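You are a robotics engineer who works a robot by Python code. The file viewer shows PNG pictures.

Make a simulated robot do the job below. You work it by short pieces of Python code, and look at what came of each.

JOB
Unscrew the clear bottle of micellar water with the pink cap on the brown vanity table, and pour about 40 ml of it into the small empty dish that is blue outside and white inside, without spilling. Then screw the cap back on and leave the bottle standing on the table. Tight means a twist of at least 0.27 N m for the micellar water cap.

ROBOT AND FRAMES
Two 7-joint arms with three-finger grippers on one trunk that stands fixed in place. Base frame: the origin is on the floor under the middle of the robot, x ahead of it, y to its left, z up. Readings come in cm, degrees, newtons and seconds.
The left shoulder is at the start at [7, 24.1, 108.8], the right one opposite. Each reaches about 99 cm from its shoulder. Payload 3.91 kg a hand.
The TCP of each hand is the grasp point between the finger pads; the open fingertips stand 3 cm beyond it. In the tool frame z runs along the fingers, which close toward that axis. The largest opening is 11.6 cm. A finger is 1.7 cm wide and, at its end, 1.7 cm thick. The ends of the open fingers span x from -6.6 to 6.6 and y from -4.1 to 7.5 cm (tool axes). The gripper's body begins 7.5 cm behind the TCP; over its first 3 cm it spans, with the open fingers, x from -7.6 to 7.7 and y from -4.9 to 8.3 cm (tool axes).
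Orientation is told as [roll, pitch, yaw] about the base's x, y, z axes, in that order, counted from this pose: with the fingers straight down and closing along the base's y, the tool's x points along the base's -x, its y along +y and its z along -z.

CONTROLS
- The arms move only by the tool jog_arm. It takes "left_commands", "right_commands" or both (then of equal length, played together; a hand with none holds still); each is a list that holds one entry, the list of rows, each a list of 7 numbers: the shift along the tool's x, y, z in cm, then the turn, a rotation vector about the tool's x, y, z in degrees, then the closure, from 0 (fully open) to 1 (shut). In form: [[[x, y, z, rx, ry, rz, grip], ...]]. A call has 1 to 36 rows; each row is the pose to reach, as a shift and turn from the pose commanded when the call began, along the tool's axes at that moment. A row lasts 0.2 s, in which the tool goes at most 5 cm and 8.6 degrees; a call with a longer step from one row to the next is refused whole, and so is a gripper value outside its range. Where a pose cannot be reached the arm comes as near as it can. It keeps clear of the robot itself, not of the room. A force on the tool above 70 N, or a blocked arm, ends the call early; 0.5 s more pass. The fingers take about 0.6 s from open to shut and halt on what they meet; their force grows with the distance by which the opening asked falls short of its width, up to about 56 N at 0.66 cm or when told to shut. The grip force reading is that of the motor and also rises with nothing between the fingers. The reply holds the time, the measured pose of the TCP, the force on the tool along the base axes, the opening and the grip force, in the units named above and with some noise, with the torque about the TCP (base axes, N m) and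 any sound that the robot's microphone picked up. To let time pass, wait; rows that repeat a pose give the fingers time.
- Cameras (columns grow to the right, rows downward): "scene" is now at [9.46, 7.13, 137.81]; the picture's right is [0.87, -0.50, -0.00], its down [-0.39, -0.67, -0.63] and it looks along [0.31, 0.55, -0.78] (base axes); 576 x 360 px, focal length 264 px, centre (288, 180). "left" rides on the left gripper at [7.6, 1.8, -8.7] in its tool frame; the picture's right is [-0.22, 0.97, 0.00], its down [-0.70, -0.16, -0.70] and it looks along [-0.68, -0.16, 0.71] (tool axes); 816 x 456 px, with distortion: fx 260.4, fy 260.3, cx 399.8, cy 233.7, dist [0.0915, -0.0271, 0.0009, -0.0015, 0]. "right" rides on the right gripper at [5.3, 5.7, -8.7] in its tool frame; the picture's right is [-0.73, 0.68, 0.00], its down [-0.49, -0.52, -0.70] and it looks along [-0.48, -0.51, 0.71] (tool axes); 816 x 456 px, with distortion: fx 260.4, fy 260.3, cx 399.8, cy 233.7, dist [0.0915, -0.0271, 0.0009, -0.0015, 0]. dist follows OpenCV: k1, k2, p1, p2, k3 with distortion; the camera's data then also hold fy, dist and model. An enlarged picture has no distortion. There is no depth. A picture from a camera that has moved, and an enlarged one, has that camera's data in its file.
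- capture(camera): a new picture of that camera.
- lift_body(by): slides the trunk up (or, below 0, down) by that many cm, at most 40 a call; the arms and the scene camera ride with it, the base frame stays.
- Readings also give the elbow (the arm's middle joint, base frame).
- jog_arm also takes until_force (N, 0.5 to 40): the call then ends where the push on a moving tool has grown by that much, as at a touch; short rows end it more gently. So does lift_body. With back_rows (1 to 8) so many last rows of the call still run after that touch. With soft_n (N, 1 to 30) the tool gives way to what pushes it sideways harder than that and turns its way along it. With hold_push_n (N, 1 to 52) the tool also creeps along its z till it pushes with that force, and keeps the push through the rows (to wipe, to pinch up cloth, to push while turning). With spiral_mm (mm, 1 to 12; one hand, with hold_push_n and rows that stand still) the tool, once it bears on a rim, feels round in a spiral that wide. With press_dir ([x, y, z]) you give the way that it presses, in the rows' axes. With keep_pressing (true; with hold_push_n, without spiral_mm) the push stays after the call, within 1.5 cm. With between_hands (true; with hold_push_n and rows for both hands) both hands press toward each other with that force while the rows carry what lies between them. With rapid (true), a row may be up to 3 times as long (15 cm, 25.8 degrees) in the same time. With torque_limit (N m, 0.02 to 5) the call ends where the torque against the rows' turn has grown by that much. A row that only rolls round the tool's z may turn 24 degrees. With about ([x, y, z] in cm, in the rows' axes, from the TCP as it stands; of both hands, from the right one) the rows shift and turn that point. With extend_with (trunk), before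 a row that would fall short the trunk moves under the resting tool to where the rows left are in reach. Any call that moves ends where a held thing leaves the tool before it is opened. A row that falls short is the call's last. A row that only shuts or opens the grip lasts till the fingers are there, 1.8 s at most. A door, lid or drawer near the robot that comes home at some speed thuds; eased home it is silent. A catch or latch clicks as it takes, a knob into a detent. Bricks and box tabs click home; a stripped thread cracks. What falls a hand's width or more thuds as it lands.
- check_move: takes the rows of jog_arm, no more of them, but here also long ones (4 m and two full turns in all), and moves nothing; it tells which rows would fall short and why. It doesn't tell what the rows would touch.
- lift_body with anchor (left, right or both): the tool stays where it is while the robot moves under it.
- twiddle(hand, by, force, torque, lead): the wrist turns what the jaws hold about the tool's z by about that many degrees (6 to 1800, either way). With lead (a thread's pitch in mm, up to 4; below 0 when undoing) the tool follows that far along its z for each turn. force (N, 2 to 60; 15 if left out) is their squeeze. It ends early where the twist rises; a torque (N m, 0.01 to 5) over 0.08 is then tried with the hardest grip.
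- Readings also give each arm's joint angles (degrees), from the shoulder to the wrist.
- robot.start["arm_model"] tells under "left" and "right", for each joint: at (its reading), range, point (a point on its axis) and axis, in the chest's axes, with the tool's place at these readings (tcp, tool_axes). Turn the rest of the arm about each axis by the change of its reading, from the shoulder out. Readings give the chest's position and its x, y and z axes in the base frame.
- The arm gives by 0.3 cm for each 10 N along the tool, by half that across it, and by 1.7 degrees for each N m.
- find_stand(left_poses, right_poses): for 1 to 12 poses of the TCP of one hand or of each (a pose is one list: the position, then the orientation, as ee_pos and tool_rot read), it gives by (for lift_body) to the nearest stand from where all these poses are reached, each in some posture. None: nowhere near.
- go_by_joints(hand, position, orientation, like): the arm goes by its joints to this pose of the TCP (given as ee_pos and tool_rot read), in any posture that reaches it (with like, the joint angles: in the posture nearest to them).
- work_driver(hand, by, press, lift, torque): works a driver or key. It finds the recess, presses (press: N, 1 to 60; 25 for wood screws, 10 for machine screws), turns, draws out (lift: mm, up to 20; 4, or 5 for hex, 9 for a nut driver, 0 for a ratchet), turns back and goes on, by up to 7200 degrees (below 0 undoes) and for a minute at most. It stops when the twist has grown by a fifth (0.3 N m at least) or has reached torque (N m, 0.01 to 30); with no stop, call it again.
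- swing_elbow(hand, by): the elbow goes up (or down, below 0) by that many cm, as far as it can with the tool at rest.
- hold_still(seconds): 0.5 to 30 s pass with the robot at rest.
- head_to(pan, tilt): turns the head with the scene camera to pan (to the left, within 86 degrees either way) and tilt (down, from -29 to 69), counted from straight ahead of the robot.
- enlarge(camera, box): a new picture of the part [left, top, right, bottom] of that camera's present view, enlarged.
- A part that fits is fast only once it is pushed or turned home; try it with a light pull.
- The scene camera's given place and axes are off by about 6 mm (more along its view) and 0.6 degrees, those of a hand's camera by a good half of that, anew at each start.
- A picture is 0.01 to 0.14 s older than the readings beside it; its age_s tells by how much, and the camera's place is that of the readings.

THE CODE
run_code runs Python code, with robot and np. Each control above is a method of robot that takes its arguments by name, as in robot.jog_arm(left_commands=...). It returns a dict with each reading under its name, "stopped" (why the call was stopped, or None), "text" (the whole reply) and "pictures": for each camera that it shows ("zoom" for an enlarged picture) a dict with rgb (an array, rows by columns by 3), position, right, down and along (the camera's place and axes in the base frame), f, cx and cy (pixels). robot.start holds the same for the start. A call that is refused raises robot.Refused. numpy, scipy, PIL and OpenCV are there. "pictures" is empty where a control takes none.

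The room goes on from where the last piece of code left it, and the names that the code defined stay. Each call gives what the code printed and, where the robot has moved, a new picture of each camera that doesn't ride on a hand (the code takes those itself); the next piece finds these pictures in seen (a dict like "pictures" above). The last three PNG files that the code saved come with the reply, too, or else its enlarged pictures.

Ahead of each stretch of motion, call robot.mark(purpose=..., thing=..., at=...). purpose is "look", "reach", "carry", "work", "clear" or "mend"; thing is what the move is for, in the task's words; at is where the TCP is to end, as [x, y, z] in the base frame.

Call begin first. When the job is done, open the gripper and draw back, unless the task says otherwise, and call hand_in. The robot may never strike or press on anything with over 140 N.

Request:
begin()

```text
The code runs in /workdir/runs/start0.
time: 0.0
left_ee_pos: [41.66, 57.7, 102.61]
left_tool_rot: [0.0, 0.0, 0.0]
left_wrist_force: [-0.6, 0.0, 0.1]
left_torque: [-0.03, 0.01, -0.01]
left_grip_width: 11.59
left_grip_force: 0.1
left_joint angles: [155.2, -0.8, -54.4, 106.6, 43.5, -71.7, -43.6]
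left_elbow: [24.23, 26.38, 141.85]
right_ee_pos: [42.59, 8.37, 106.16]
right_tool_rot: [0.0, 0.0, 0.0]
right_wrist_force: [1.1, 0.0, 0.5]
right_torque: [0.02, -0.04, 0.01]
right_grip_width: 11.61
right_grip_force: 0.1
right_joint angles: [128.7, 14.6, 81.2, 104.1, 95.7, 100.6, -126.6]
right_elbow: [35.89, -30.18, 131.53]
trunk travel left (down, up): [-62.5, 21.5]
chest position: [0.35, 0.23, 108.66]
chest axes: [[1.0, 0.0004, -0.0034], [-0.0004, 1.0, -0.0014], [0.0034, 0.0014, 1.0]]
head pan, tilt: [60.1, 50.7]
at 0 s; pictures: scene
```

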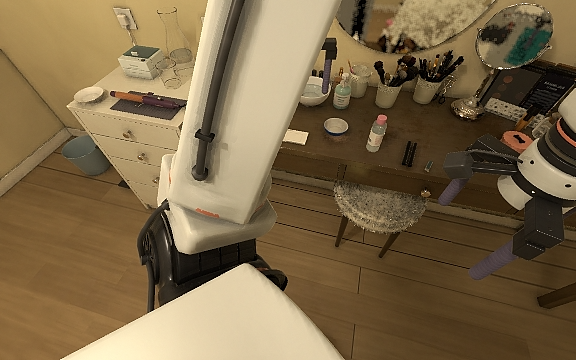

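```python
import json
from PIL import Image
print({k:(v if k not in('pictures',) else list(v.keys())) for k,v in robot.start.items()})
def save(p,name):
    Image.fromarray(p['rgb']).save(name)
z=robot.enlarge(camera='scene',box=[300,80,420,170])
print(z['text'])
Z1=z['pictures']['zoom']; save(Z1,'z1.png')
print({k:v for k,v in Z1.items() if k!='rgb'}, Z1['rgb'].shape)
L0=robot.capture(camera='left')['pictures']['left']; save(L0,'l.png')
R0=robot.capture(camera='right')['pictures']['right']; save(R0,'r.png')
print({k:v for k,v in L0.items() if k!='rgb'})
print({k:v for k,v in R0.items() if k!='rgb'})
```

```text
{'stopped': None, 'text': 'time: 0.0\nleft_ee_pos: [41.66, 57.7, 102.61]\nleft_tool_rot: [0.0, 0.0, 0.0]\nleft_wrist_force: [-0.6, 0.0, 0.1]\nleft_torque: [-0.03, 0.01, -0.01]\nleft_grip_width: 11.59\nleft_grip_force: 0.1\nleft_joint angles: [155.2, -0.8, -54.4, 106.6, 43.5, -71.7, -43.6]\nleft_elbow: [24.23, 26.38, 141.85]\nright_ee_pos: [42.59, 8.37, 106.16]\nright_tool_rot: [0.0, 0.0, 0.0]\nright_wrist_force: [1.1, 0.0, 0.5]\nright_torque: [0.02, -0.04, 0.01]\nright_grip_width: 11.61\nright_grip_force: 0.1\nright_joint angles: [128.7, 14.6, 81.2, 104.1, 95.7, 100.6, -126.6]\nright_elbow: [35.89, -30.18, 131.53]\ntrunk travel left (down, up): [-62.5, 21.5]\nchest position: [0.35, 0.23, 108.66]\nchest axes: [[1.0, 0.0004, -0.0034], [-0.0004, 1.0, -0.0014], [0.0034, 0.0014, 1.0]]\nhead pan, tilt: [60.1, 50.7]', 'time': 0.0, 'left_ee_pos': [41.66, 57.7, 102.61], 'left_tool_rot': [0.0, 0.0, 0.0], 'left_wrist_force': [-0.6, 0.0, 0.1], 'left_torque': [-0.03, 0.01, -0.01], 'left_grip_width': 11.59, 'left_grip_force': 0.1, 'left_joint angles': [155.2, -0.8, -54.4, 106.6, 43.5, -71.7, -43.6], 'left_elbow': [24.23, 26.38, 141.85], 'right_ee_pos': [42.59, 8.37, 106.16],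 'right_tool_rot': [0.0, 0.0, 0.0], 'right_wrist_force': [1.1, 0.0, 0.5], 'right_torque': [0.02, -0.04, 0.01], 'right_grip_width': 11.61, 'right_grip_force': 0.1, 'right_joint angles': [128.7, 14.6, 81.2, 104.1, 95.7, 100.6, -126.6], 'right_elbow': [35.89, -30.18, 131.53], 'trunk travel left (down, up)': [-62.5, 21.5], 'chest position': [0.35, 0.23, 108.66], 'chest axes': [[1.0, 0.0004, -0.0034], [-0.0004, 1.0, -0.0014], [0.0034, 0.0014, 1.0]], 'head pan, tilt': [60.1, 50.7], 'pictures': ['scene', 'right', 'left'], 'arm_model': {'left': {'at': [155.22, -0.83, -54.39, 106.62, 43.48, -71.73, -43.64], 'range': [[-66.0, 170.0], [-23.0, 147.0], [-147.0, 147.0], [2.0, 144.0], [-164.0, 164.0], [-164.0, 164.0], [-172.0, 172.0]], 'point': [[6.63, 16.36, 0.08], [6.63, 23.95, 0.09], [11.25, 23.77, 10.19], [23.76, 26.01, 33.0], [30.46, 36.5, 29.62], [40.88, 57.28, 16.87], [40.92, 57.29, 11.37]], 'axis': [[0.0, -1.0, -0.0014], [-0.9094, -0.0006, 0.416], [-0.416, 0.0158, -0.9092], [-0.7358, 0.5817, 0.3467], [-0.3931, -0.7838, 0.4808], [0.5943, -0.628, 0.5025], [-0.0064, -0.0025, 1.0]], 'slides': [False, False, False, False, False, False, False], 'tcp': [41.03, 57.33, -5.63], 'tool_axes': [[-1.0, 0.0002, -0.0064], [0.0001, 1.0, 0.0025], [0.0064, 0.0025, -1.0]]}, 'right': {'at': [128.71, 14.62, 81.24, 104.12, 95.7, 100.57, -126.63], 'range': [[-66.0, 170.0], [-23.0, 147.0], [-147.0, 147.0], [2.0, 144.0], [-164.0, 164.0], [-164.0, 164.0], [-172.0, 172.0]], 'point': [[6.63, -16.66, 0.04], [6.63, -24.25, 0.03], [14.99, -27.06, 6.77], [35.44, -30.51, 22.64], [39.26, -18.21, 23.21], [41.84, 8.02, 20.3], [41.87, 8.03, 14.8]], 'axis': [[0.0, -1.0, -0.0014], [0.6281, 0.0011, -0.7782], [0.753, -0.2532, 0.6074], [-0.5908, 0.1462, 0.7934], [0.0973, 0.9892, -0.1099], [-0.6923, 0.5179, -0.5026], [0.0051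, 0.0023, -1.0]], 'slides': [False, False, False, False, False, False, False], 'tcp': [41.95, 8.07, -2.2], 'tool_axes': [[-1.0, 0.0001, -0.0051], [0.0001, 1.0, 0.0023], [0.0051, 0.0023, -1.0]]}}}
4.00 times; it has an f, cx and cy of its own
{'position': array([  9.46,   7.13, 137.81]), 'right': array([ 0.8674, -0.4976, -0.0023]), 'down': array([-0.3873, -0.6722, -0.631 ]), 'along': array([ 0.3124,  0.5482, -0.7758]), 'f': 1055.4, 'cx': 0.0, 'cy': 400.0, 'age_s': 0.046} (360, 576, 3)
{'position': array([ 34.11,  59.29, 111.28]), 'right': array([2.227e-01, 9.749e-01, 6.000e-04]), 'down': array([ 0.6972, -0.1596,  0.6989]), 'along': array([ 0.6814, -0.1552, -0.7152]), 'f': 260.4, 'cx': 399.8, 'cy': 233.7, 'fy': 260.3, 'dist': array([ 0.0915, -0.0271,  0.0009, -0.0015,  0.    ]), 'model': 'radial', 'age_s': 0.024}
{'position': array([ 37.45,  14.05, 114.92]), 'right': array([ 0.7317,  0.6816, -0.0035]), 'down': array([ 0.4885, -0.5208,  0.7001]), 'along': array([ 0.4754, -0.514 , -0.7141]), 'f': 260.4, 'cx': 399.8, 'cy': 233.7, 'fy': 260.3, 'dist': array([ 0.0915, -0.0271,  0.0009, -0.0015,  0.    ]), 'model': 'radial', 'age_s': 0.047}
at 0 s; pictures: z1.png, l.png, r.png
```

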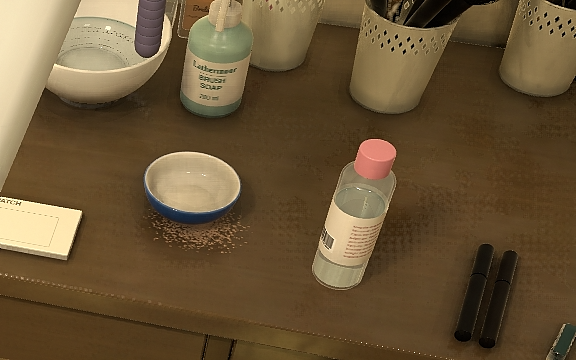

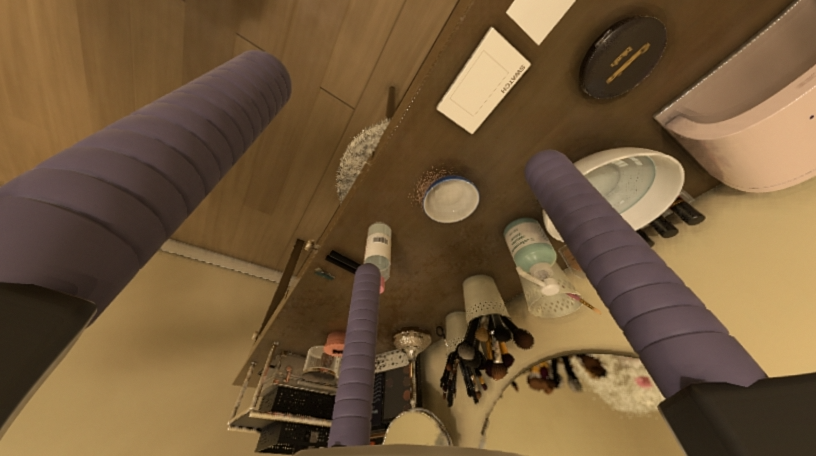

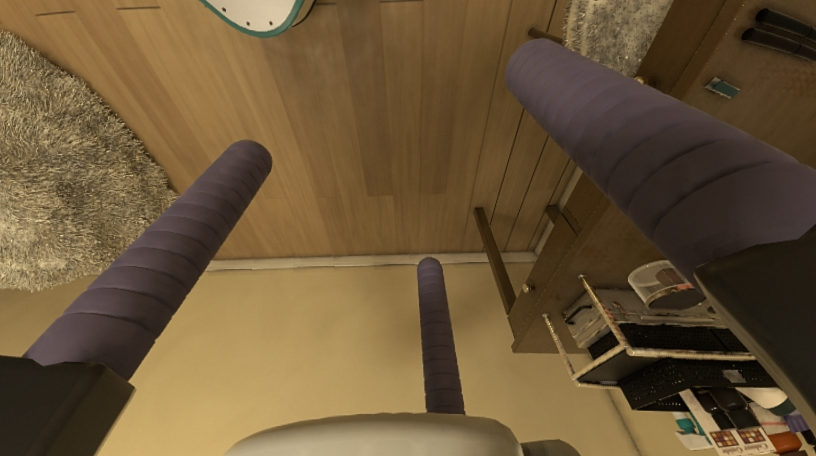

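```python
import cv2
from scipy.spatial.transform import Rotation as Rot
def ray(p,u,v):
    if 'dist' in p and p.get('dist') is not None and np.any(np.array(p['dist'])!=0):
        K=np.array([[p['f'],0,p['cx']],[0,p.get('fy',p['f']),p['cy']],[0,0,1]])
        x,y=cv2.undistortPoints(np.array([[[u,v]]],float),K,np.array(p['dist']))[0,0]
    else:
        x=(u-p['cx'])/p['f']; y=(v-p['cy'])/p.get('fy',p['f'])
    d=np.array(p['along'])+x*np.array(p['right'])+y*np.array(p['down'])
    return np.array(p['position'],float), d/np.linalg.norm(d)
def proj(p,X):
    X=np.atleast_2d(np.array(X,float))-np.array(p['position'])
    c=np.stack([X@np.array(p['right']),X@np.array(p['down']),X@np.array(p['along'])],1)
    if 'dist' in p and p.get('dist') is not None and np.any(np.array(p['dist'])!=0):
        K=np.array([[p['f'],0,p['cx']],[0,p.get('fy',p['f']),p['cy']],[0,0,1]])
        return cv2.projectPoints(c,np.zeros(3),np.zeros(3),K,np.array(p['dist']))[0][:,0]
    return np.stack([p['cx']+p['f']*c[:,0]/c[:,2],p['cy']+p.get('fy',p['f'])*c[:,1]/c[:,2]],1)
def tri(*rays):
    A=np.zeros((3,3));b=np.zeros(3)
    for o,d in rays:
        M=np.eye(3)-np.outer(d,d);A+=M;b+=M@o
    X=np.linalg.solve(A,b)
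    return X,[float(np.linalg.norm(np.cross(X-o,d))) for o,d in rays]
def onz(p,u,v,z):
    o,d=ray(p,u,v);return o+d*(z-o[2])/d[2]
def zoom(cam,box,name=None):
    p=robot.enlarge(camera=cam,box=box)['pictures']['zoom']
    if name: save(p,name)
    return p
ZS_b=zoom('scene',[345,108,417,156],'a.png')
ZS_d=zoom('scene',[300,104,372,149],'b.png')
ZL=zoom('left',[330,160,510,305],'c.png')
for p in (ZS_b,ZS_d,ZL): print({k:v for k,v in p.items() if k!='rgb'},p['rgb'].shape)
```

```text
{'position': array([  9.46,   7.13, 137.81]), 'right': array([ 0.8674, -0.4976, -0.0023]), 'down': array([-0.3873, -0.6722, -0.631 ]), 'along': array([ 0.3124,  0.5482, -0.7758]), 'f': 1978.8, 'cx': -409.5, 'cy': 540.0, 'age_s': 0.046} (360, 576, 3)
{'position': array([  9.46,   7.13, 137.81]), 'right': array([ 0.8674, -0.4976, -0.0023]), 'down': array([-0.3873, -0.6722, -0.631 ]), 'along': array([ 0.3124,  0.5482, -0.7758]), 'f': 2110.7, 'cx': -96.0, 'cy': 608.0, 'age_s': 0.046} (360, 576, 3)
{'position': array([ 34.11,  59.29, 111.28]), 'right': array([2.227e-01, 9.749e-01, 6.000e-04]), 'down': array([ 0.6972, -0.1596,  0.6989]), 'along': array([ 0.6814, -0.1552, -0.7152]), 'f': 818.6, 'cx': 345.7, 'cy': 230.1, 'age_s': 0.024} (453, 816, 3)
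at 0 s; pictures: a.png, b.png, c.png
```

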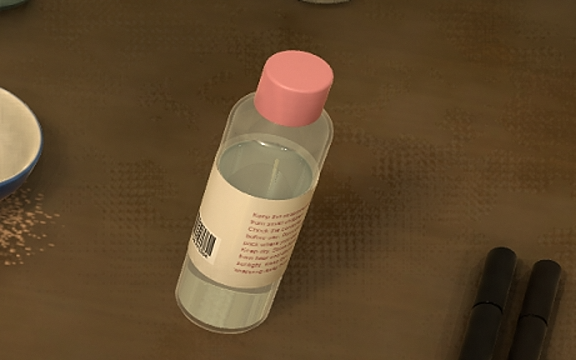

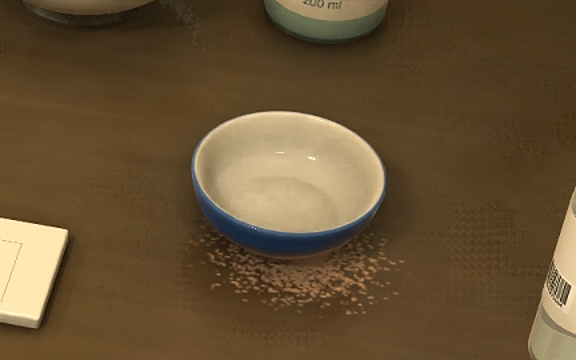

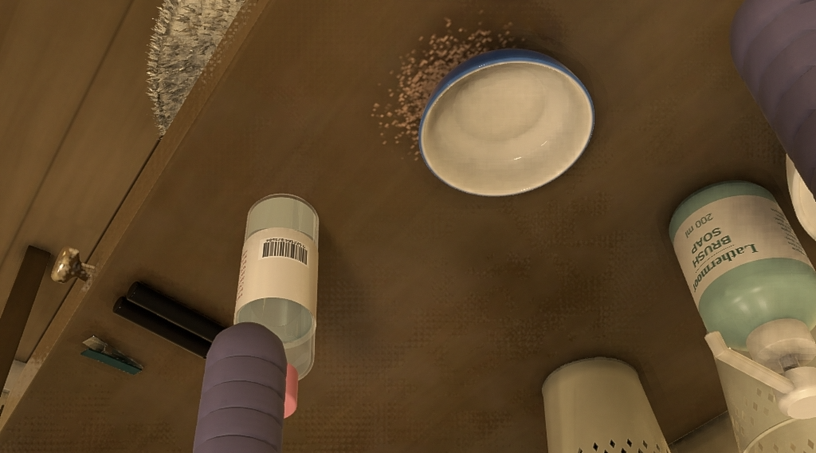

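```python
D,e=tri(ray(ZS_d,289,172),ray(ZL,507,127));print('dish rim',D,e)
B,e=tri(ray(ZS_b,223,299),ray(ZL,284,220));print('bottle base',B,e)
print('barcode',tri(ray(ZS_b,203,238),ray(ZL,285,250)))
# swatch card corners
print('card',tri(ray(Z1,82,210),ray(L0,531,65)),tri(ray(Z1,69,256),ray(L0,473,134)))
print('card',tri(ray(Z1,82,210),ray(L0,473,134)),tri(ray(Z1,69,256),ray(L0,437,107)))
print('pen',tri(ray(Z1,464,340),ray(ZL,132,290)))
print('liq',tri(ray(ZS_b,266,172),ray(ZL,274,322)))
for z in (72,74,76,78):
    print(z,onz(ZS_b,223,299,z),onz(ZS_b,298,72,z+13),onz(ZL,284,220,z))
```

```text
dish rim [59.79212583 61.59244081 78.84605584] [0.04907886040497764, 0.04907886040496452]
bottle base [65.41101418 48.43820389 76.53842605] [0.13623637907429353, 0.136236379074308]
barcode (array([63.78357017, 49.14476452, 80.48639383]), [0.28337253643368493, 0.28337253643367655])
card (array([49.775207  , 71.05901571, 72.73833837]), [4.301293727446025, 4.301293727446037]) (array([52.40178955, 66.68985911, 70.53353435]), [1.5579297100045, 1.557929710004495])
card (array([51.13221017, 65.50784321, 76.49435106]), [0.05257781859712092, 0.05257781859710624]) (array([46.86575448, 61.18221261, 76.41820498]), [0.13148063120993542, 0.13148063120993994])
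pen (array([68.76969175, 37.50892903, 76.78054679]), [0.25453320472860086, 0.2545332047285609])
liq (array([65.29584711, 48.31558096, 84.09513664]), [0.2695649475623804, 0.2695649475623644])
72 [69.35748297 51.4321604  72.        ] [69.5715434  51.68093016 85.        ] [69.7078627  46.98772096 72.        ]
74 [67.53716743 50.08579479 74.        ] [67.29502216 49.99371447 87.        ] [67.89534424 47.61410991 74.        ]
76 [65.71685189 48.73942918 76.        ] [65.01850092 48.30649879 89.        ] [66.08282577 48.24049886 76.        ]
78 [63.89653634 47.39306357 78.        ] [62.74197968 46.6192831  91.        ] [64.2703073  48.86688782 78.        ]
at 0 s; pictures: none, as the robot has not moved
```

```python
ZS_w=zoom('scene',[260,30,500,180],'a.png')
ZS_r=zoom('scene',[380,60,576,230],'b.png')
ZL_w=zoom('left',[260,0,816,330],'c.png')
```

```text
at 0 s; pictures: a.png, b.png, c.png
```

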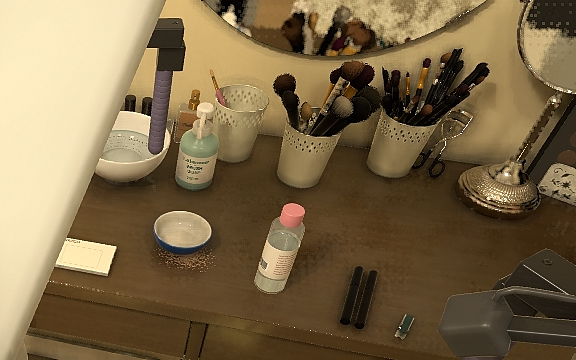

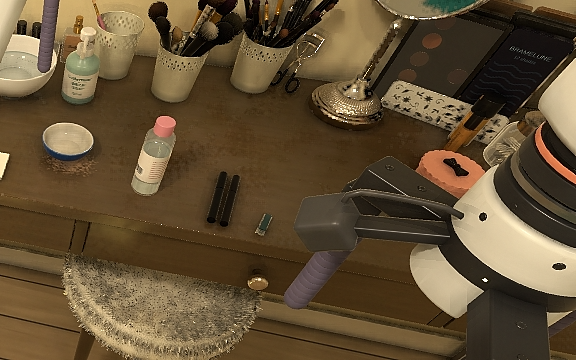

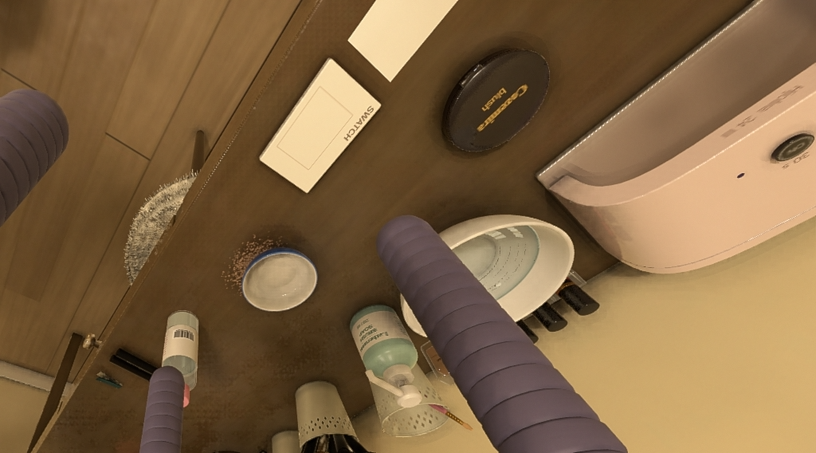

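```python
from PIL import ImageDraw
S0=robot.start['pictures']['scene']
def ortho(p,x0,x1,y0,y1,z,s=10):
    # image: up = +x, left = +y
    xs=np.arange(x1,x0,-1/s); ys=np.arange(y1,y0,-1/s)
    X,Y=np.meshgrid(xs,ys,indexing='ij')
    uv=proj(p,np.stack([X.ravel(),Y.ravel(),np.full(X.size,z)],1)).astype(np.float32)
    im=cv2.remap(p['rgb'],uv[:,0].reshape(X.shape),uv[:,1].reshape(X.shape),cv2.INTER_LINEAR)
    im=Image.fromarray(im);d=ImageDraw.Draw(im)
    for x in range(int(np.ceil(x0/10)*10),int(x1)+1,10):
        d.line([(0,(x1-x)*s),(im.size[0],(x1-x)*s)],fill=(0,255,255));d.text((2,(x1-x)*s),f'x{x}')
    for y in range(int(np.ceil(y0/10)*10),int(y1)+1,10):
        d.line([((y1-y)*s,0),((y1-y)*s,im.size[1])],fill=(0,255,255));d.text(((y1-y)*s,2),f'y{y}')
    return im
ortho(ZS_w,30,100,15,95,76).save('a.png')
ortho(L0,30,100,15,95,76).save('b.png')
ZB=zoom('scene',[352,110,402,156])
print({k:v for k,v in ZB.items() if k!='rgb'})
Image.fromarray(ZB['rgb'][:,140:440]).resize((900,1080),Image.BICUBIC).save('c.png')
```

```text
{'position': array([  9.46,   7.13, 137.81]), 'right': array([ 0.8674, -0.4976, -0.0023]), 'down': array([-0.3873, -0.6722, -0.631 ]), 'along': array([ 0.3124,  0.5482, -0.7758]), 'f': 2064.8, 'cx': -408.5, 'cy': 547.8, 'age_s': 0.046}
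at 0 s; pictures: a.png, b.png, c.png
```

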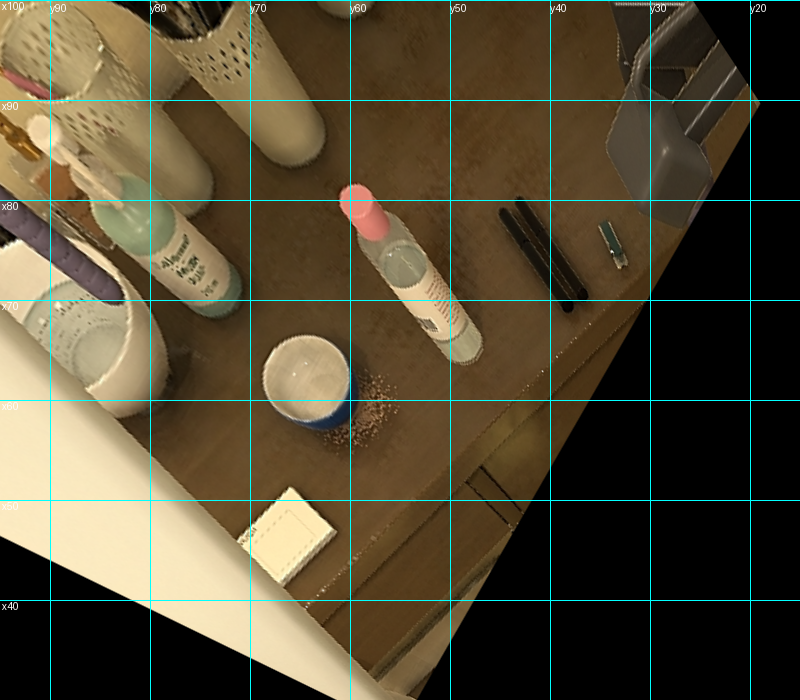

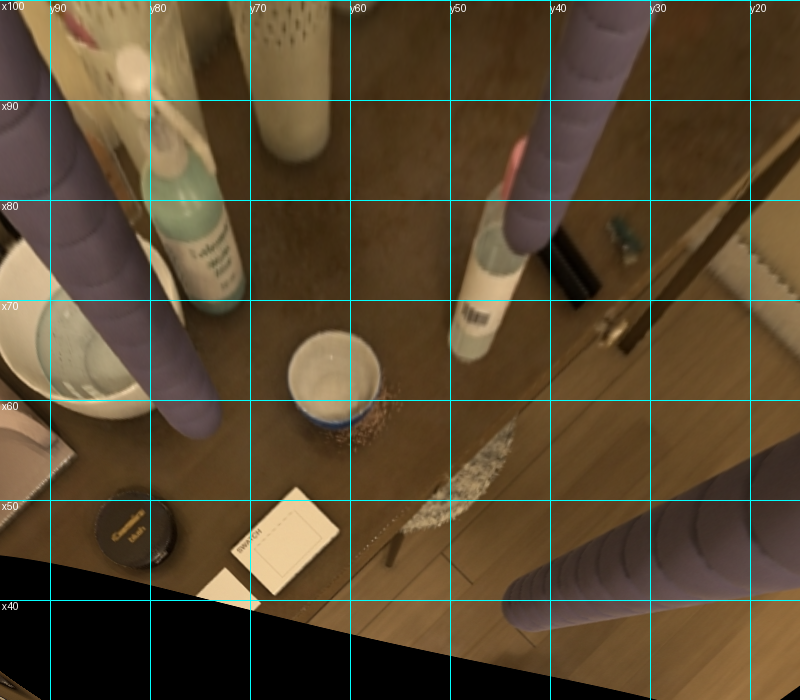

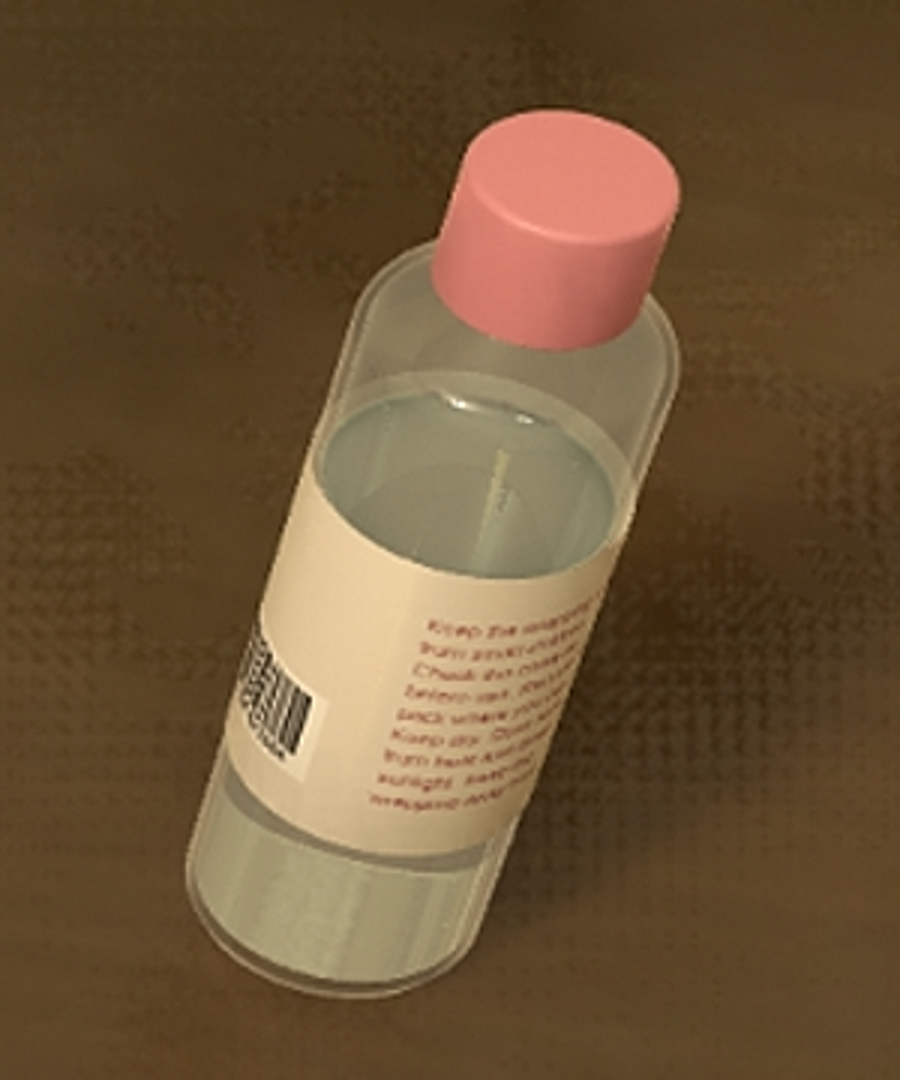

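```python
from scipy.optimize import least_squares
def ring(c,r,n=120,ax=(0,0,1)):
    ax=np.array(ax,float);ax/=np.linalg.norm(ax)
    a=np.cross(ax,[1,0,0]) if abs(ax[0])<.9 else np.cross(ax,[0,1,0]);a/=np.linalg.norm(a);b=np.cross(ax,a)
    t=np.linspace(0,2*np.pi,n,endpoint=False)
    return np.array(c)+r*(np.outer(np.cos(t),a)+np.outer(np.sin(t),b))
def up(pts,sc=3,ox=140,oy=0): return [((u+.5)/sc-.5+ox,(v+.5)/sc-.5+oy) for u,v in pts]
rings={'base':up([(187,880),(200,925),(250,972),(340,997),(420,985),(468,950)]),
'lab_lo':up([(226,750),(250,793),(310,835),(400,856),(470,850),(510,832)]),
'lab_hi':up([(314,480),(345,525),(410,562),(490,578),(570,567),(615,545),(440,371),(380,378),(540,387)]),
'liq':up([(325,470),(350,418),(430,391),(520,403),(590,450),(615,505)]),
'cap_lo':up([(433,270),(455,312),(510,341),(570,349),(620,335),(645,305)]),
'cap_hi':up([(468,150),(500,120),(560,110),(630,128),(672,168),(679,200),(650,232),(590,242),(520,228),(477,192)])}
def res(x):
    out=[]
    cx,cy=x[:2]
    zs=dict(base=76.2,lab_lo=x[2],lab_hi=x[3],liq=x[4],cap_lo=x[5],cap_hi=x[6])
    rs=dict(base=x[7]-.05,lab_lo=x[7],lab_hi=x[7],liq=x[8],cap_lo=x[9],cap_hi=x[9]-.03)
    for k,pts in rings.items():
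        for u,v in pts:
            P=onz(ZB,u,v,zs[k]);out.append(np.hypot(P[0]-cx,P[1]-cy)-rs[k])
    return out
s=least_squares(res,[65.4,48.5,78.5,84,84,87,89,2.1,2,1.4]);print(s.x.round(2),np.abs(s.fun).max())
def overlay(p,curves,name,sc=1,crop=None):
    im=Image.fromarray(p['rgb'])
    ox=oy=0
    if crop: im=im.crop(crop);ox,oy=crop[:2]
    im=im.resize((int(im.size[0]*sc),int(im.size[1]*sc)),Image.BICUBIC);d=ImageDraw.Draw(im)
    for c in curves:
        for u,v in proj(p,c):
            u=(u-ox+.5)*sc-.5;v=(v-oy+.5)*sc-.5
            d.ellipse([u-1,v-1,u+1,v+1],fill=(0,255,0))
    im.save(name)
x=s.x
cur=[ring([x[0],x[1],z],r,50) for z,r in [(76.2,x[7]),(x[2],x[7]),(x[3],x[7]),(x[5],x[9]),(x[6],x[9]),(85.5,x[7]),(86.2,x[7])]]
overlay(ZB,cur,'a.png',3,(140,0,440,360))
overlay(ZL,cur,'b.png',3,(180,160,400,440))
# dish
dpts=[(192,170),(210,135),(280,111),(350,128),(386,178),(365,218),(300,236),(225,218)]
dl=[(419,135),(440,88),(515,58),(575,78),(594,120),(565,170),(495,196),(440,179)]
def rd(x):
    return [np.hypot(*(onz(ZS_d,u,v,x[2])[:2]-x[:2]))-x[3] for u,v in dpts]+[np.hypot(*(onz(ZL,u,v,x[2])[:2]-x[:2]))-x[3] for u,v in dl]
s=least_squares(rd,[59.8,61.6,78.8,4]);print(s.x,np.abs(s.fun).max())
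ZG=zoom('scene',[420,90,576,290],'c.png')
```

```text
[65.41 48.57 78.94 83.9  83.75 87.08 88.73  2.12  1.87  1.36] 0.06479328087800029
[59.83982949 61.45987261 78.95253884  4.22222451] 0.2538243140581935
at 0 s; pictures: a.png, b.png, c.png
```

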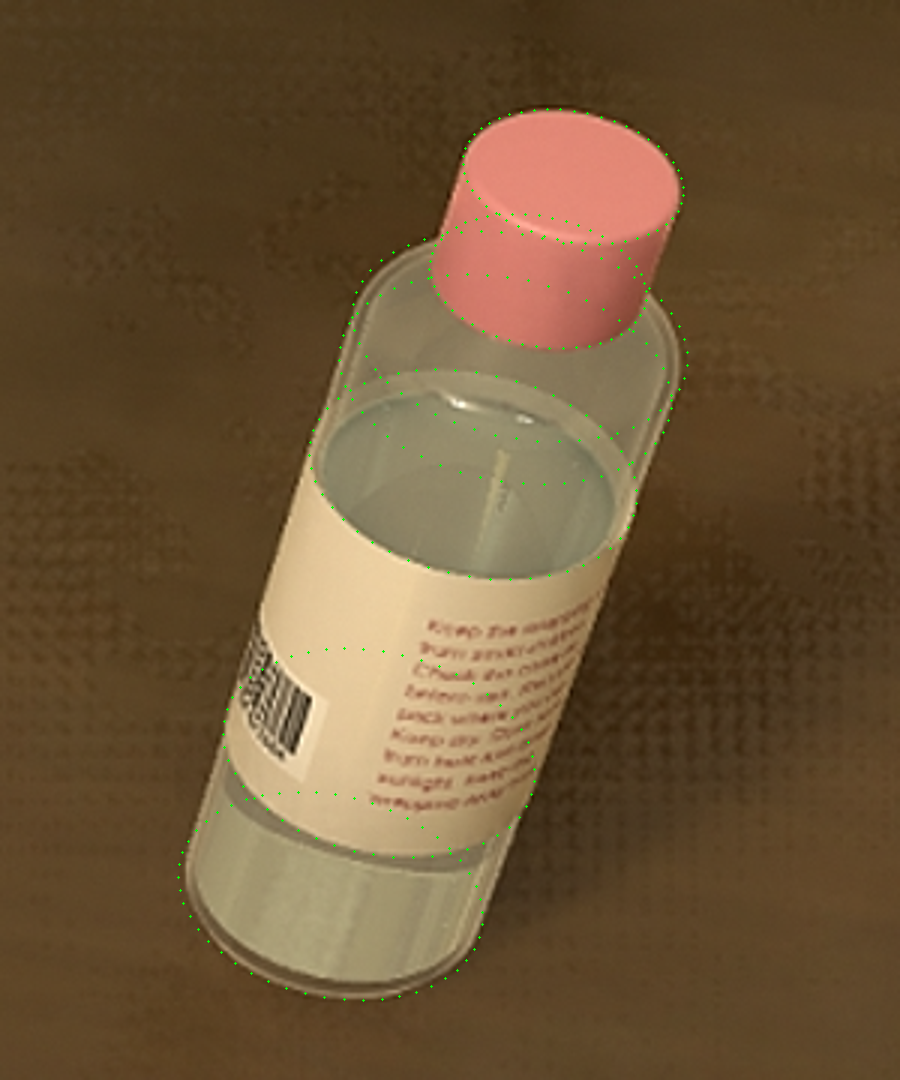

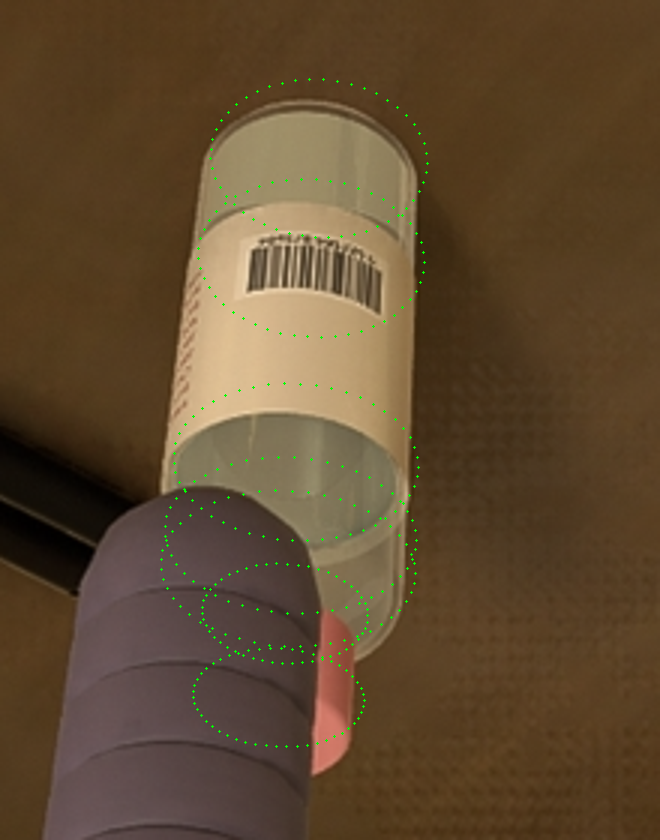

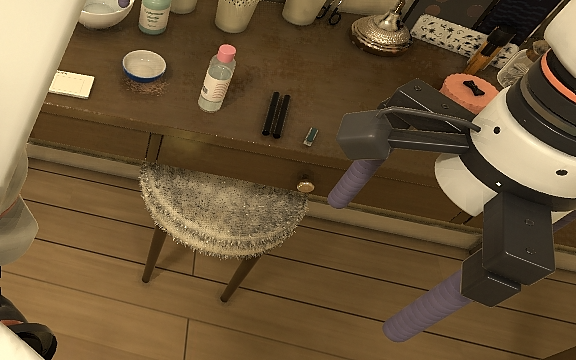

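```python
AM=robot.start['arm_model']
R0m=np.array([[-1,0,0],[0,1,0],[0,0,-1.]])
def rpy2R(rpy): return Rot.from_euler('xyz',rpy,degrees=True).as_matrix()@R0m
def R2rpy(R): return Rot.from_matrix(R@R0m.T).as_euler('xyz',degrees=True)
ST=dict(robot.start)
def fk(hand,q,st=None,full=False):
    st=st or ST;m=AM[hand]
    R=np.eye(3);t=np.zeros(3);pts=[]
    for i in range(7):
        a=np.array(m['axis'][i]);a=a/np.linalg.norm(a);p=np.array(m['point'][i])
        pts.append(R@p+t)
        Ri=Rot.from_rotvec(a*np.radians(q[i]-m['at'][i])).as_matrix()
        t=t+R@(p-Ri@p);R=R@Ri
    C=np.array(st['chest axes']).T;c=np.array(st['chest position'])
    P=c+C@(R@np.array(m['tcp'])+t);Rt=C@R@np.array(m['tool_axes']).T
    if full: return P,Rt,[c+C@p for p in pts]
    return P,Rt
print(fk('left',ST['left_joint angles']))
def ik(hand,P,R,q0,w=0.002):
    rg=np.array(AM[hand]['range']);q0=np.clip(q0,rg[:,0]+1,rg[:,1]-1)
    def f(q):
        p,r=fk(hand,q)
        return np.r_[p-P,Rot.from_matrix(r@R.T).as_rotvec()*30,w*(q-q0)]
    s=least_squares(f,q0,bounds=(rg[:,0],rg[:,1]))
    return s.x,np.linalg.norm(s.fun[:6])
def sideR(head,pitch=0,roll=0):
    # z along heading, pitched down; x up; roll about tool z (positive: top goes to the right)
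    h=np.radians(head);p=np.radians(pitch)
    z=np.array([np.cos(h)*np.cos(p),np.sin(h)*np.cos(p),-np.sin(p)])
    x=np.array([np.cos(h)*np.sin(p),np.sin(h)*np.sin(p),np.cos(p)])
    R=np.stack([x,np.cross(z,x),z],1)
    return R@Rot.from_rotvec([0,0,np.radians(roll)]).as_matrix()
rng=np.random.default_rng(0)
q0=np.array(ST['left_joint angles'])
for head in (25,40):
    R=sideR(head,3);P=np.array([65.5,48.5,81.8])
    print('head',head)
    for k in range(10):
        rg=np.array(AM['left']['range'])
        qs=q0 if k==0 else rng.uniform(rg[:,0],rg[:,1])
        q,e=ik('left',P,R,qs)
        if e<.2: print(q.round(0),'elbow',fk('left',q,full=True)[2][3].round(0))
```

```text
(array([ 41.34846431,  57.59099383, 102.79644418]), array([[-1.00001911, -0.00167775,  0.00345656],
       [-0.00159462,  1.00000214,  0.00113474],
       [-0.00345941,  0.00112691, -1.00002375]]))
head 25
[  97.  -23.  -42.  111.    4.   83. -161.] elbow [ 42.  12. 111.]
[ 40.  75. 109. 111. -53.  77.  92.] elbow [16. 59. 99.]
[ 117.   49.   10.  111. -164.  -96.    1.] elbow [ 31.  52. 117.]
[ 79.  74.  64. 111. -52.  83. 100.] elbow [ 19.  59. 105.]
[  8.  66. 147. 111. -54.  68.  83.] elbow [12. 57. 93.]
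[ 104.  -15.  -33.  111.   -3.   89. -172.] elbow [ 43.  16. 115.]
head 40
[ 103.  -23.  -33.  109.   25.   71. -172.] elbow [ 41.  11. 114.]
[ 60.  68.  87. 109. -53. 103.  82.] elbow [ 22.  57. 100.]
[ 111.   -7.  -19.  109. -118.  -84.   38.] elbow [ 42.  21. 119.]
[ 112.   -7.  -19.  109. -118.  -85.   38.] elbow [ 42.  21. 119.]
at 0 s; pictures: none, as the robot has not moved
```

```python
def pose(hand,st=None):
    st=st or ST
    return np.array(st[hand+'_ee_pos'],float),rpy2R(st[hand+'_tool_rot'])
def rel(P0,R0,P,R,g):
    return [float(v) for v in np.r_[R0.T@(P-P0),np.degrees(Rot.from_matrix(R0.T@R).as_rotvec()),g]]
def slerp(Ra,Rb,t): return Ra@Rot.from_rotvec(t*Rot.from_matrix(Ra.T@Rb).as_rotvec()).as_matrix()
def ang(Ra,Rb): return np.degrees(Rot.from_matrix(Ra.T@Rb).magnitude())
def track(hand,poses,q,show=3):
    out=[]
    for i,(P,R) in enumerate(poses):
        q,e=ik(hand,P,R,q);out.append(q)
        if i%show==0 or i==len(poses)-1 or e>.2: print(i,q.round(0),round(e,2),'elbow',fk(hand,q,full=True)[2][3].round(0))
    return out
Pl,Rl=pose('left')
for head in (30,):
    Rg=sideR(head,3);Pg=np.array([65.5,48.5,81.8]);Pp=Pg-11*Rg[:,2]+[0,0,1.5]
    print('angle',ang(Rl,Rg),Rot.from_matrix(Rl.T@Rg).as_rotvec())
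    path=[(Pl+(Pp-Pl)*t,slerp(Rl,Rg,t)) for t in np.linspace(0,1,25)[1:]]+[(Pg,Rg)]
    Q=track('left',path,q0)
    r=robot.check_move(left_commands=[[rel(Pl,Rl,P,R,0) for P,R in path]]);print(r['text'])
    for roll in (90,-90):
        print('roll',roll)
        Rp=sideR(head,10,roll);Pq=np.array([59.8,61.5,83.5])-6.5*Rp[:,0]
        pp=[(Pg+(Pq-Pg)*t,slerp(Rg,Rp,t)) for t in np.linspace(0,1,13)[1:]]
        track('left',pp,Q[-1],4)
    print('cap')
    Rc=sideR(5,0);Pc=np.array([56,22,90.])
    track('left',[(Pg+(Pc-Pg)*t,slerp(Rg,Rc,t)) for t in np.linspace(0,1,13)[1:]],Q[-1],4)
```

```text
angle 158.35807315259973 [-1.87096383  0.50132325  1.9715845 ]
0 [153.  -4. -53. 108.  41. -67. -48.] 0.0 elbow [ 25.  25. 141.]
3 [150. -13. -48. 115.  35. -50. -59.] 0.0 elbow [ 27.  18. 139.]
6 [146. -22. -44. 121.  29. -33. -68.] 0.0 elbow [ 29.  13. 137.]
9 [147. -23. -33. 127. -21. -16. -35.] 0.0 elbow [ 28.  11. 136.]
12 [144. -23. -24. 131. -93. -24.  34.] 0.0 elbow [ 30.  11. 135.]
15 [ 137.  -23.  -19.  133. -110.  -45.   54.] 0.0 elbow [ 33.  11. 132.]
18 [ 128.  -23.  -18.  133. -114.  -66.   61.] 0.0 elbow [ 36.  11. 127.]
21 [ 117.  -23.  -21.  131. -115.  -86.   63.] 0.0 elbow [ 39.  11. 122.]
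24 [ 106.  -15.  -30.  111. -127.  -85.   54.] 0.0 elbow [ 43.  16. 116.]
left hand would fall short: row 9 (row 9: the arm would meet the robot's body; short by 0.6 cm and 3.0 degrees; another posture of the arm reaches the last pose; with extend_with the robot looks for a place from which the rows are in reach)
roll 90
0 [ 104.  -15.  -33.  111. -129.  -84.   50.] 0.0 elbow [ 43.  16. 115.]
4 [  98.  -15.  -45.  113. -136.  -85.   34.] 0.0 elbow [ 43.  17. 111.]
8 [  90.  -13.  -57.  112. -141.  -86.   18.] 0.0 elbow [ 44.  19. 107.]
11 [  83.  -10.  -65.  110. -142.  -86.    5.] 0.0 elbow [ 43.  21. 103.]
roll -90
0 [ 107.  -13.  -29.  111. -128.  -85.   60.] 0.0 elbow [ 43.  18. 117.]
4 [ 113.   -2.  -24.  112. -135.  -86.   83.] 0.0 elbow [ 42.  24. 120.]
8 [ 119.   10.  -21.  113. -144.  -86.  105.] 0.0 elbow [ 40.  31. 124.]
11 [ 124.   19.  -19.  113. -153.  -84.  120.] 0.0 elbow [ 37.  37. 125.]
cap
0 [ 107.  -17.  -29.  114. -126.  -87.   56.] 0.0 elbow [ 42.  15. 116.]
4 [ 114.  -23.  -21.  125. -123.  -99.   60.] 0.0 elbow [ 40.  11. 120.]
8 [ 123.  -23.   -9.  134. -120. -111.   59.] 0.0 elbow [ 37.  10. 125.]
11 [ 129.  -23.    1.  139. -117. -118.   57.] 0.0 elbow [ 35.  10. 128.]
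at 0 s; pictures: scene
```

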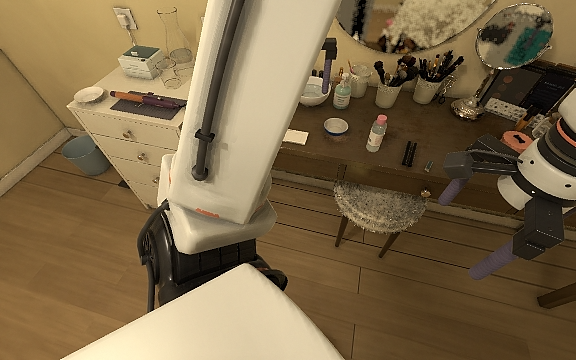

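```python
Rg=sideR(40,6);Bxy=np.array([65.6,48.45])
Pg=np.r_[Bxy,81.7]-2.0*Rg[:,2]-0.98*Rg[:,1]
Pp=Pg-13*np.array([np.cos(np.radians(40)),np.sin(np.radians(40)),0])+[0,0,4.5]
print(Pg,Pp,R2rpy(Rg))
for qs in ([110,70,30,125,-55,100,100],[80,80,70,125,-55,100,90],[50,80,100,125,-55,100,85],[125,40,5,125,-150,-100,20]):
    q,e=ik('left',Pp,Rg,np.array(qs,float))
    print('pre',q.round(0),round(e,2),fk('left',q,full=True)[2][3].round(0))
    for t in np.linspace(0,1,6)[1:-1]:
        P,R,pts=fk('left',q0+(q-q0)*t,full=True);print('    ',P.round(0),'z',R[:,2].round(1),'wrist',pts[5].round(0),'elb',pts[3].round(0))
    q2,e=ik('left',Pg,Rg,q);print('  grasp',q2.round(0),round(e,2))
    Rc=sideR(-10,6);Pc=np.array([55,20,90.])
    q3,e=ik('left',Pc,Rc,q2);print('  cap',q3.round(0),round(e,2),fk('left',q3,full=True)[2][3].round(0))
    Rp=sideR(30,6,85);Pq=np.array([59.8,61.5,83.5])-6.5*Rp[:,0]
    q4,e=ik('left',Pq,Rp,q2);print('  pour',q4.round(0),round(e,2),fk('left',q4,full=True)[2][3].round(0))
```

```text
[63.4463722  47.92219085 81.90905693] [53.48779444 39.56595192 86.40905693] [ 1.27222187e-14  8.40000000e+01 -1.40000000e+02]
pre [113.  54.  27. 134. -52. 141.  82.] 0.0 [ 29.  53. 115.]
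     [47. 58. 86.] z [ 0.1  0.2 -1. ] wrist [ 45.  53. 108.] elb [ 29.  33. 137.]
     [53. 52. 76.] z [ 0.4  0.3 -0.9] wrist [44. 46. 96.] elb [ 32.  39. 132.]
     [58. 42. 74.] z [ 0.7  0.2 -0.6] wrist [41. 37. 89.] elb [ 33.  44. 126.]
     [59. 37. 81.] z [ 0.9  0.3 -0.3] wrist [38. 30. 87.] elb [ 32.  49. 120.]
  grasp [105.  58.  33. 113. -39. 109.  98.] 0.0
  cap [115.  60.  29. 142. -54.  86.  97.] 0.0 [ 26.  55. 115.]
  pour [ 97.  98.  49. 109. -50.  57.  27.] 0.0 [  5.  61. 106.]
pre [ 77.  70.  67. 134. -66. 136.  63.] 0.0 [ 22.  58. 104.]
     [46. 51. 79.] z [-0.   0.1 -1. ] wrist [ 47.  50. 101.] elb [ 32.  34. 134.]
     [49. 37. 64.] z [ 0.3 -0.1 -1. ] wrist [43. 38. 86.] elb [ 36.  42. 124.]
     [54. 24. 66.] z [ 0.7 -0.2 -0.7] wrist [39. 28. 82.] elb [ 35.  48. 115.]
     [58. 26. 77.] z [ 0.9  0.1 -0.3] wrist [37. 23. 84.] elb [ 30.  54. 107.]
  grasp [ 75.  69.  70. 113. -48. 106.  84.] 0.0
  cap [ 79.  73.  68. 142. -51.  75.  84.] 0.0 [ 20.  59. 105.]
  pour [ 70.  96.  74. 109. -51.  60.  30.] 0.0 [  6.  61. 108.]
pre [ 48.  72.  98. 134. -70. 130.  58.] 0.0 [18. 58. 99.]
     [45. 46. 74.] z [-0.1 -0.  -1. ] wrist [48. 46. 96.] elb [ 35.  34. 131.]
     [44. 25. 59.] z [ 0.1 -0.3 -1. ] wrist [42. 30. 81.] elb [ 39.  41. 118.]
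     [50. 11. 64.] z [ 0.6 -0.4 -0.7] wrist [36. 20. 79.] elb [ 36.  48. 107.]
     [57. 19. 76.] z [ 0.9  0.  -0.3] wrist [36. 19. 83.] elb [ 28.  54. 100.]
  grasp [ 49.  70. 101. 113. -52. 102.  78.] 0.0
  cap [ 50.  74.  98. 142. -49.  70.  78.] 0.0 [ 17.  59. 101.]
  pour [ 42.  96. 100. 109. -51.  61.  32.] 0.0 [  7.  61. 110.]
pre [ 123.   35.   13.  134. -112. -134.   26.] 0.0 [ 35.  45. 123.]
     [30. 54. 95.] z [-0.7  0.  -0.8] wrist [ 45.  53. 112.] elb [ 28.  30. 139.]
     [26. 56. 94.] z [-0.9  0.4 -0.3] wrist [ 45.  47. 101.] elb [ 31.  34. 135.]
     [32. 59. 91.] z [-0.5  0.9 -0.1] wrist [43. 39. 93.] elb [ 33.  38. 131.]
     [44. 54. 86.] z [ 0.2  1.  -0.1] wrist [40. 32. 89.] elb [ 34.  42. 127.]
  grasp [ 118.   31.    6.  113. -131. -105.   14.] 0.0
  cap [ 132.   18.    6.  142. -162. -109.   16.] 0.0 [ 36.  35. 130.]
  pour [ 108.   12.  -40.  109. -151.  -95.  -22.] 0.0 [ 42.  34. 117.]
at 0 s; pictures: none, as the robot has not moved
```

```python
for Pq,Rq in (([53,40,98],sideR(35,25)),([54,41,99],sideR(38,15)),([54,42,97],sideR(38,35))):
  for qs in ([125,60,30,125,-55,100,100],[105,75,50,125,-55,100,90]):
    q,e=ik('left',np.array(Pq,float),Rq,np.array(qs,float))
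    print('pre',Pq,q.round(0),round(e,2),fk('left',q,full=True)[2][3].round(0))
    for t in np.linspace(0,1,6)[1:-1]:
        P,R,pts=fk('left',q0+(q-q0)*t,full=True);print('    ',P.round(0),'z',R[:,2].round(1),'wrist',pts[5].round(0),'elb',pts[3].round(0))
print('self motion at start')
q=q0.copy()
for k in range(8):
    qq=q.copy();qq[1]+=25
    q,e=ik('left',Pl,Rl,qq);print(q.round(0),round(e,2),fk('left',q,full=True)[2][3].round(0))
```

```text
pre [53, 40, 98] [141.  79.  35. 144.  -9. 111.  65.] 0.09 [ 15.  60. 114.]
     [47. 53. 87.] z [ 0.2 -0.  -1. ] wrist [ 43.  54. 109.] elb [ 26.  36. 139.]
     [52. 44. 79.] z [ 0.4 -0.  -0.9] wrist [43. 45. 99.] elb [ 25.  44. 134.]
     [57. 37. 81.] z [ 0.7  0.  -0.7] wrist [42. 36. 97.] elb [ 23.  51. 128.]
     [58. 35. 89.] z [ 0.8  0.2 -0.5] wrist [ 40.  30. 101.] elb [ 20.  57. 121.]
pre [53, 40, 98] [118.  83.  59. 144. -13. 114.  59.] 0.09 [ 14.  61. 111.]
     [48. 50. 83.] z [ 0.1 -0.1 -1. ] wrist [ 45.  51. 105.] elb [ 28.  36. 137.]
     [52. 37. 74.] z [ 0.3 -0.1 -0.9] wrist [44. 40. 95.] elb [ 29.  45. 130.]
     [57. 27. 77.] z [ 0.6 -0.1 -0.8] wrist [42. 30. 94.] elb [ 27.  52. 123.]
     [59. 29. 88.] z [ 0.8  0.1 -0.5] wrist [ 40.  26. 100.] elb [ 22.  57. 116.]
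pre [54, 41, 99] [142.  73.  28. 143. -23. 117.  70.] 0.0 [ 17.  59. 117.]
     [47. 55. 87.] z [ 0.2  0.  -1. ] wrist [ 43.  54. 110.] elb [ 26.  35. 139.]
     [52. 47. 79.] z [ 0.4  0.1 -0.9] wrist [ 43.  46. 100.] elb [ 26.  43. 135.]
     [58. 40. 81.] z [ 0.7  0.1 -0.7] wrist [42. 37. 97.] elb [ 24.  50. 129.]
     [59. 37. 90.] z [ 0.9  0.3 -0.4] wrist [40. 30. 99.] elb [ 21.  55. 123.]
pre [54, 41, 99] [116.  80.  56. 143. -29. 120.  60.] 0.0 [ 16.  60. 111.]
     [47. 51. 83.] z [ 0.1 -0.  -1. ] wrist [ 45.  51. 105.] elb [ 28.  36. 137.]
     [52. 39. 73.] z [ 0.4 -0.1 -0.9] wrist [44. 40. 94.] elb [ 30.  44. 130.]
     [58. 29. 77.] z [ 0.7 -0.1 -0.7] wrist [42. 31. 93.] elb [ 28.  51. 123.]
     [60. 30. 89.] z [ 0.9  0.2 -0.4] wrist [40. 26. 98.] elb [ 23.  57. 116.]
pre [54, 42, 97] [140.  80.  40. 138.   6. 108.  62.] 0.0 [ 14.  60. 113.]
     [49. 53. 87.] z [ 0.2 -0.  -1. ] wrist [ 44.  53. 109.] elb [ 26.  36. 139.]
     [55. 44. 80.] z [ 0.4 -0.  -0.9] wrist [ 45.  45. 100.] elb [ 26.  44. 134.]
     [59. 37. 82.] z [ 0.7  0.  -0.7] wrist [44. 36. 99.] elb [ 24.  52. 128.]
     [60. 37. 90.] z [ 0.8  0.3 -0.6] wrist [ 43.  31. 103.] elb [ 20.  57. 121.]
pre [54, 42, 97] [119.  83.  63. 138.   2. 111.  57.] 0.0 [ 14.  61. 111.]
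     [49. 49. 83.] z [ 0.1 -0.1 -1. ] wrist [ 46.  51. 106.] elb [ 28.  36. 137.]
     [55. 36. 75.] z [ 0.4 -0.1 -0.9] wrist [46. 40. 96.] elb [ 29.  45. 131.]
     [59. 28. 78.] z [ 0.6 -0.1 -0.8] wrist [45. 30. 96.] elb [ 27.  52. 123.]
     [61. 31. 88.] z [ 0.8  0.2 -0.6] wrist [ 43.  28. 102.] elb [ 22.  57. 117.]
self motion at start
[157.   2. -52. 106.  39. -70. -40.] 0.0 [ 23.  28. 142.]
[160.   4. -49. 106.  33. -69. -37.] 0.0 [ 21.  29. 143.]
[163.   6. -47. 106.  28. -68. -33.] 0.0 [ 20.  31. 143.]
[166.   9. -45. 106.  23. -68. -29.] 0.0 [ 18.  32. 143.]
[169.  12. -42. 106.  17. -68. -24.] 0.0 [ 16.  34. 143.]
[170.  13. -41. 106.  15. -68. -22.] 0.0 [ 16.  35. 143.]
[170.  13. -41. 106.  15. -68. -22.] 0.0 [ 16.  35. 143.]
[170.  13. -41. 106.  15. -68. -22.] 0.0 [ 16.  35. 143.]
at 0 s; pictures: none, as the robot has not moved
```

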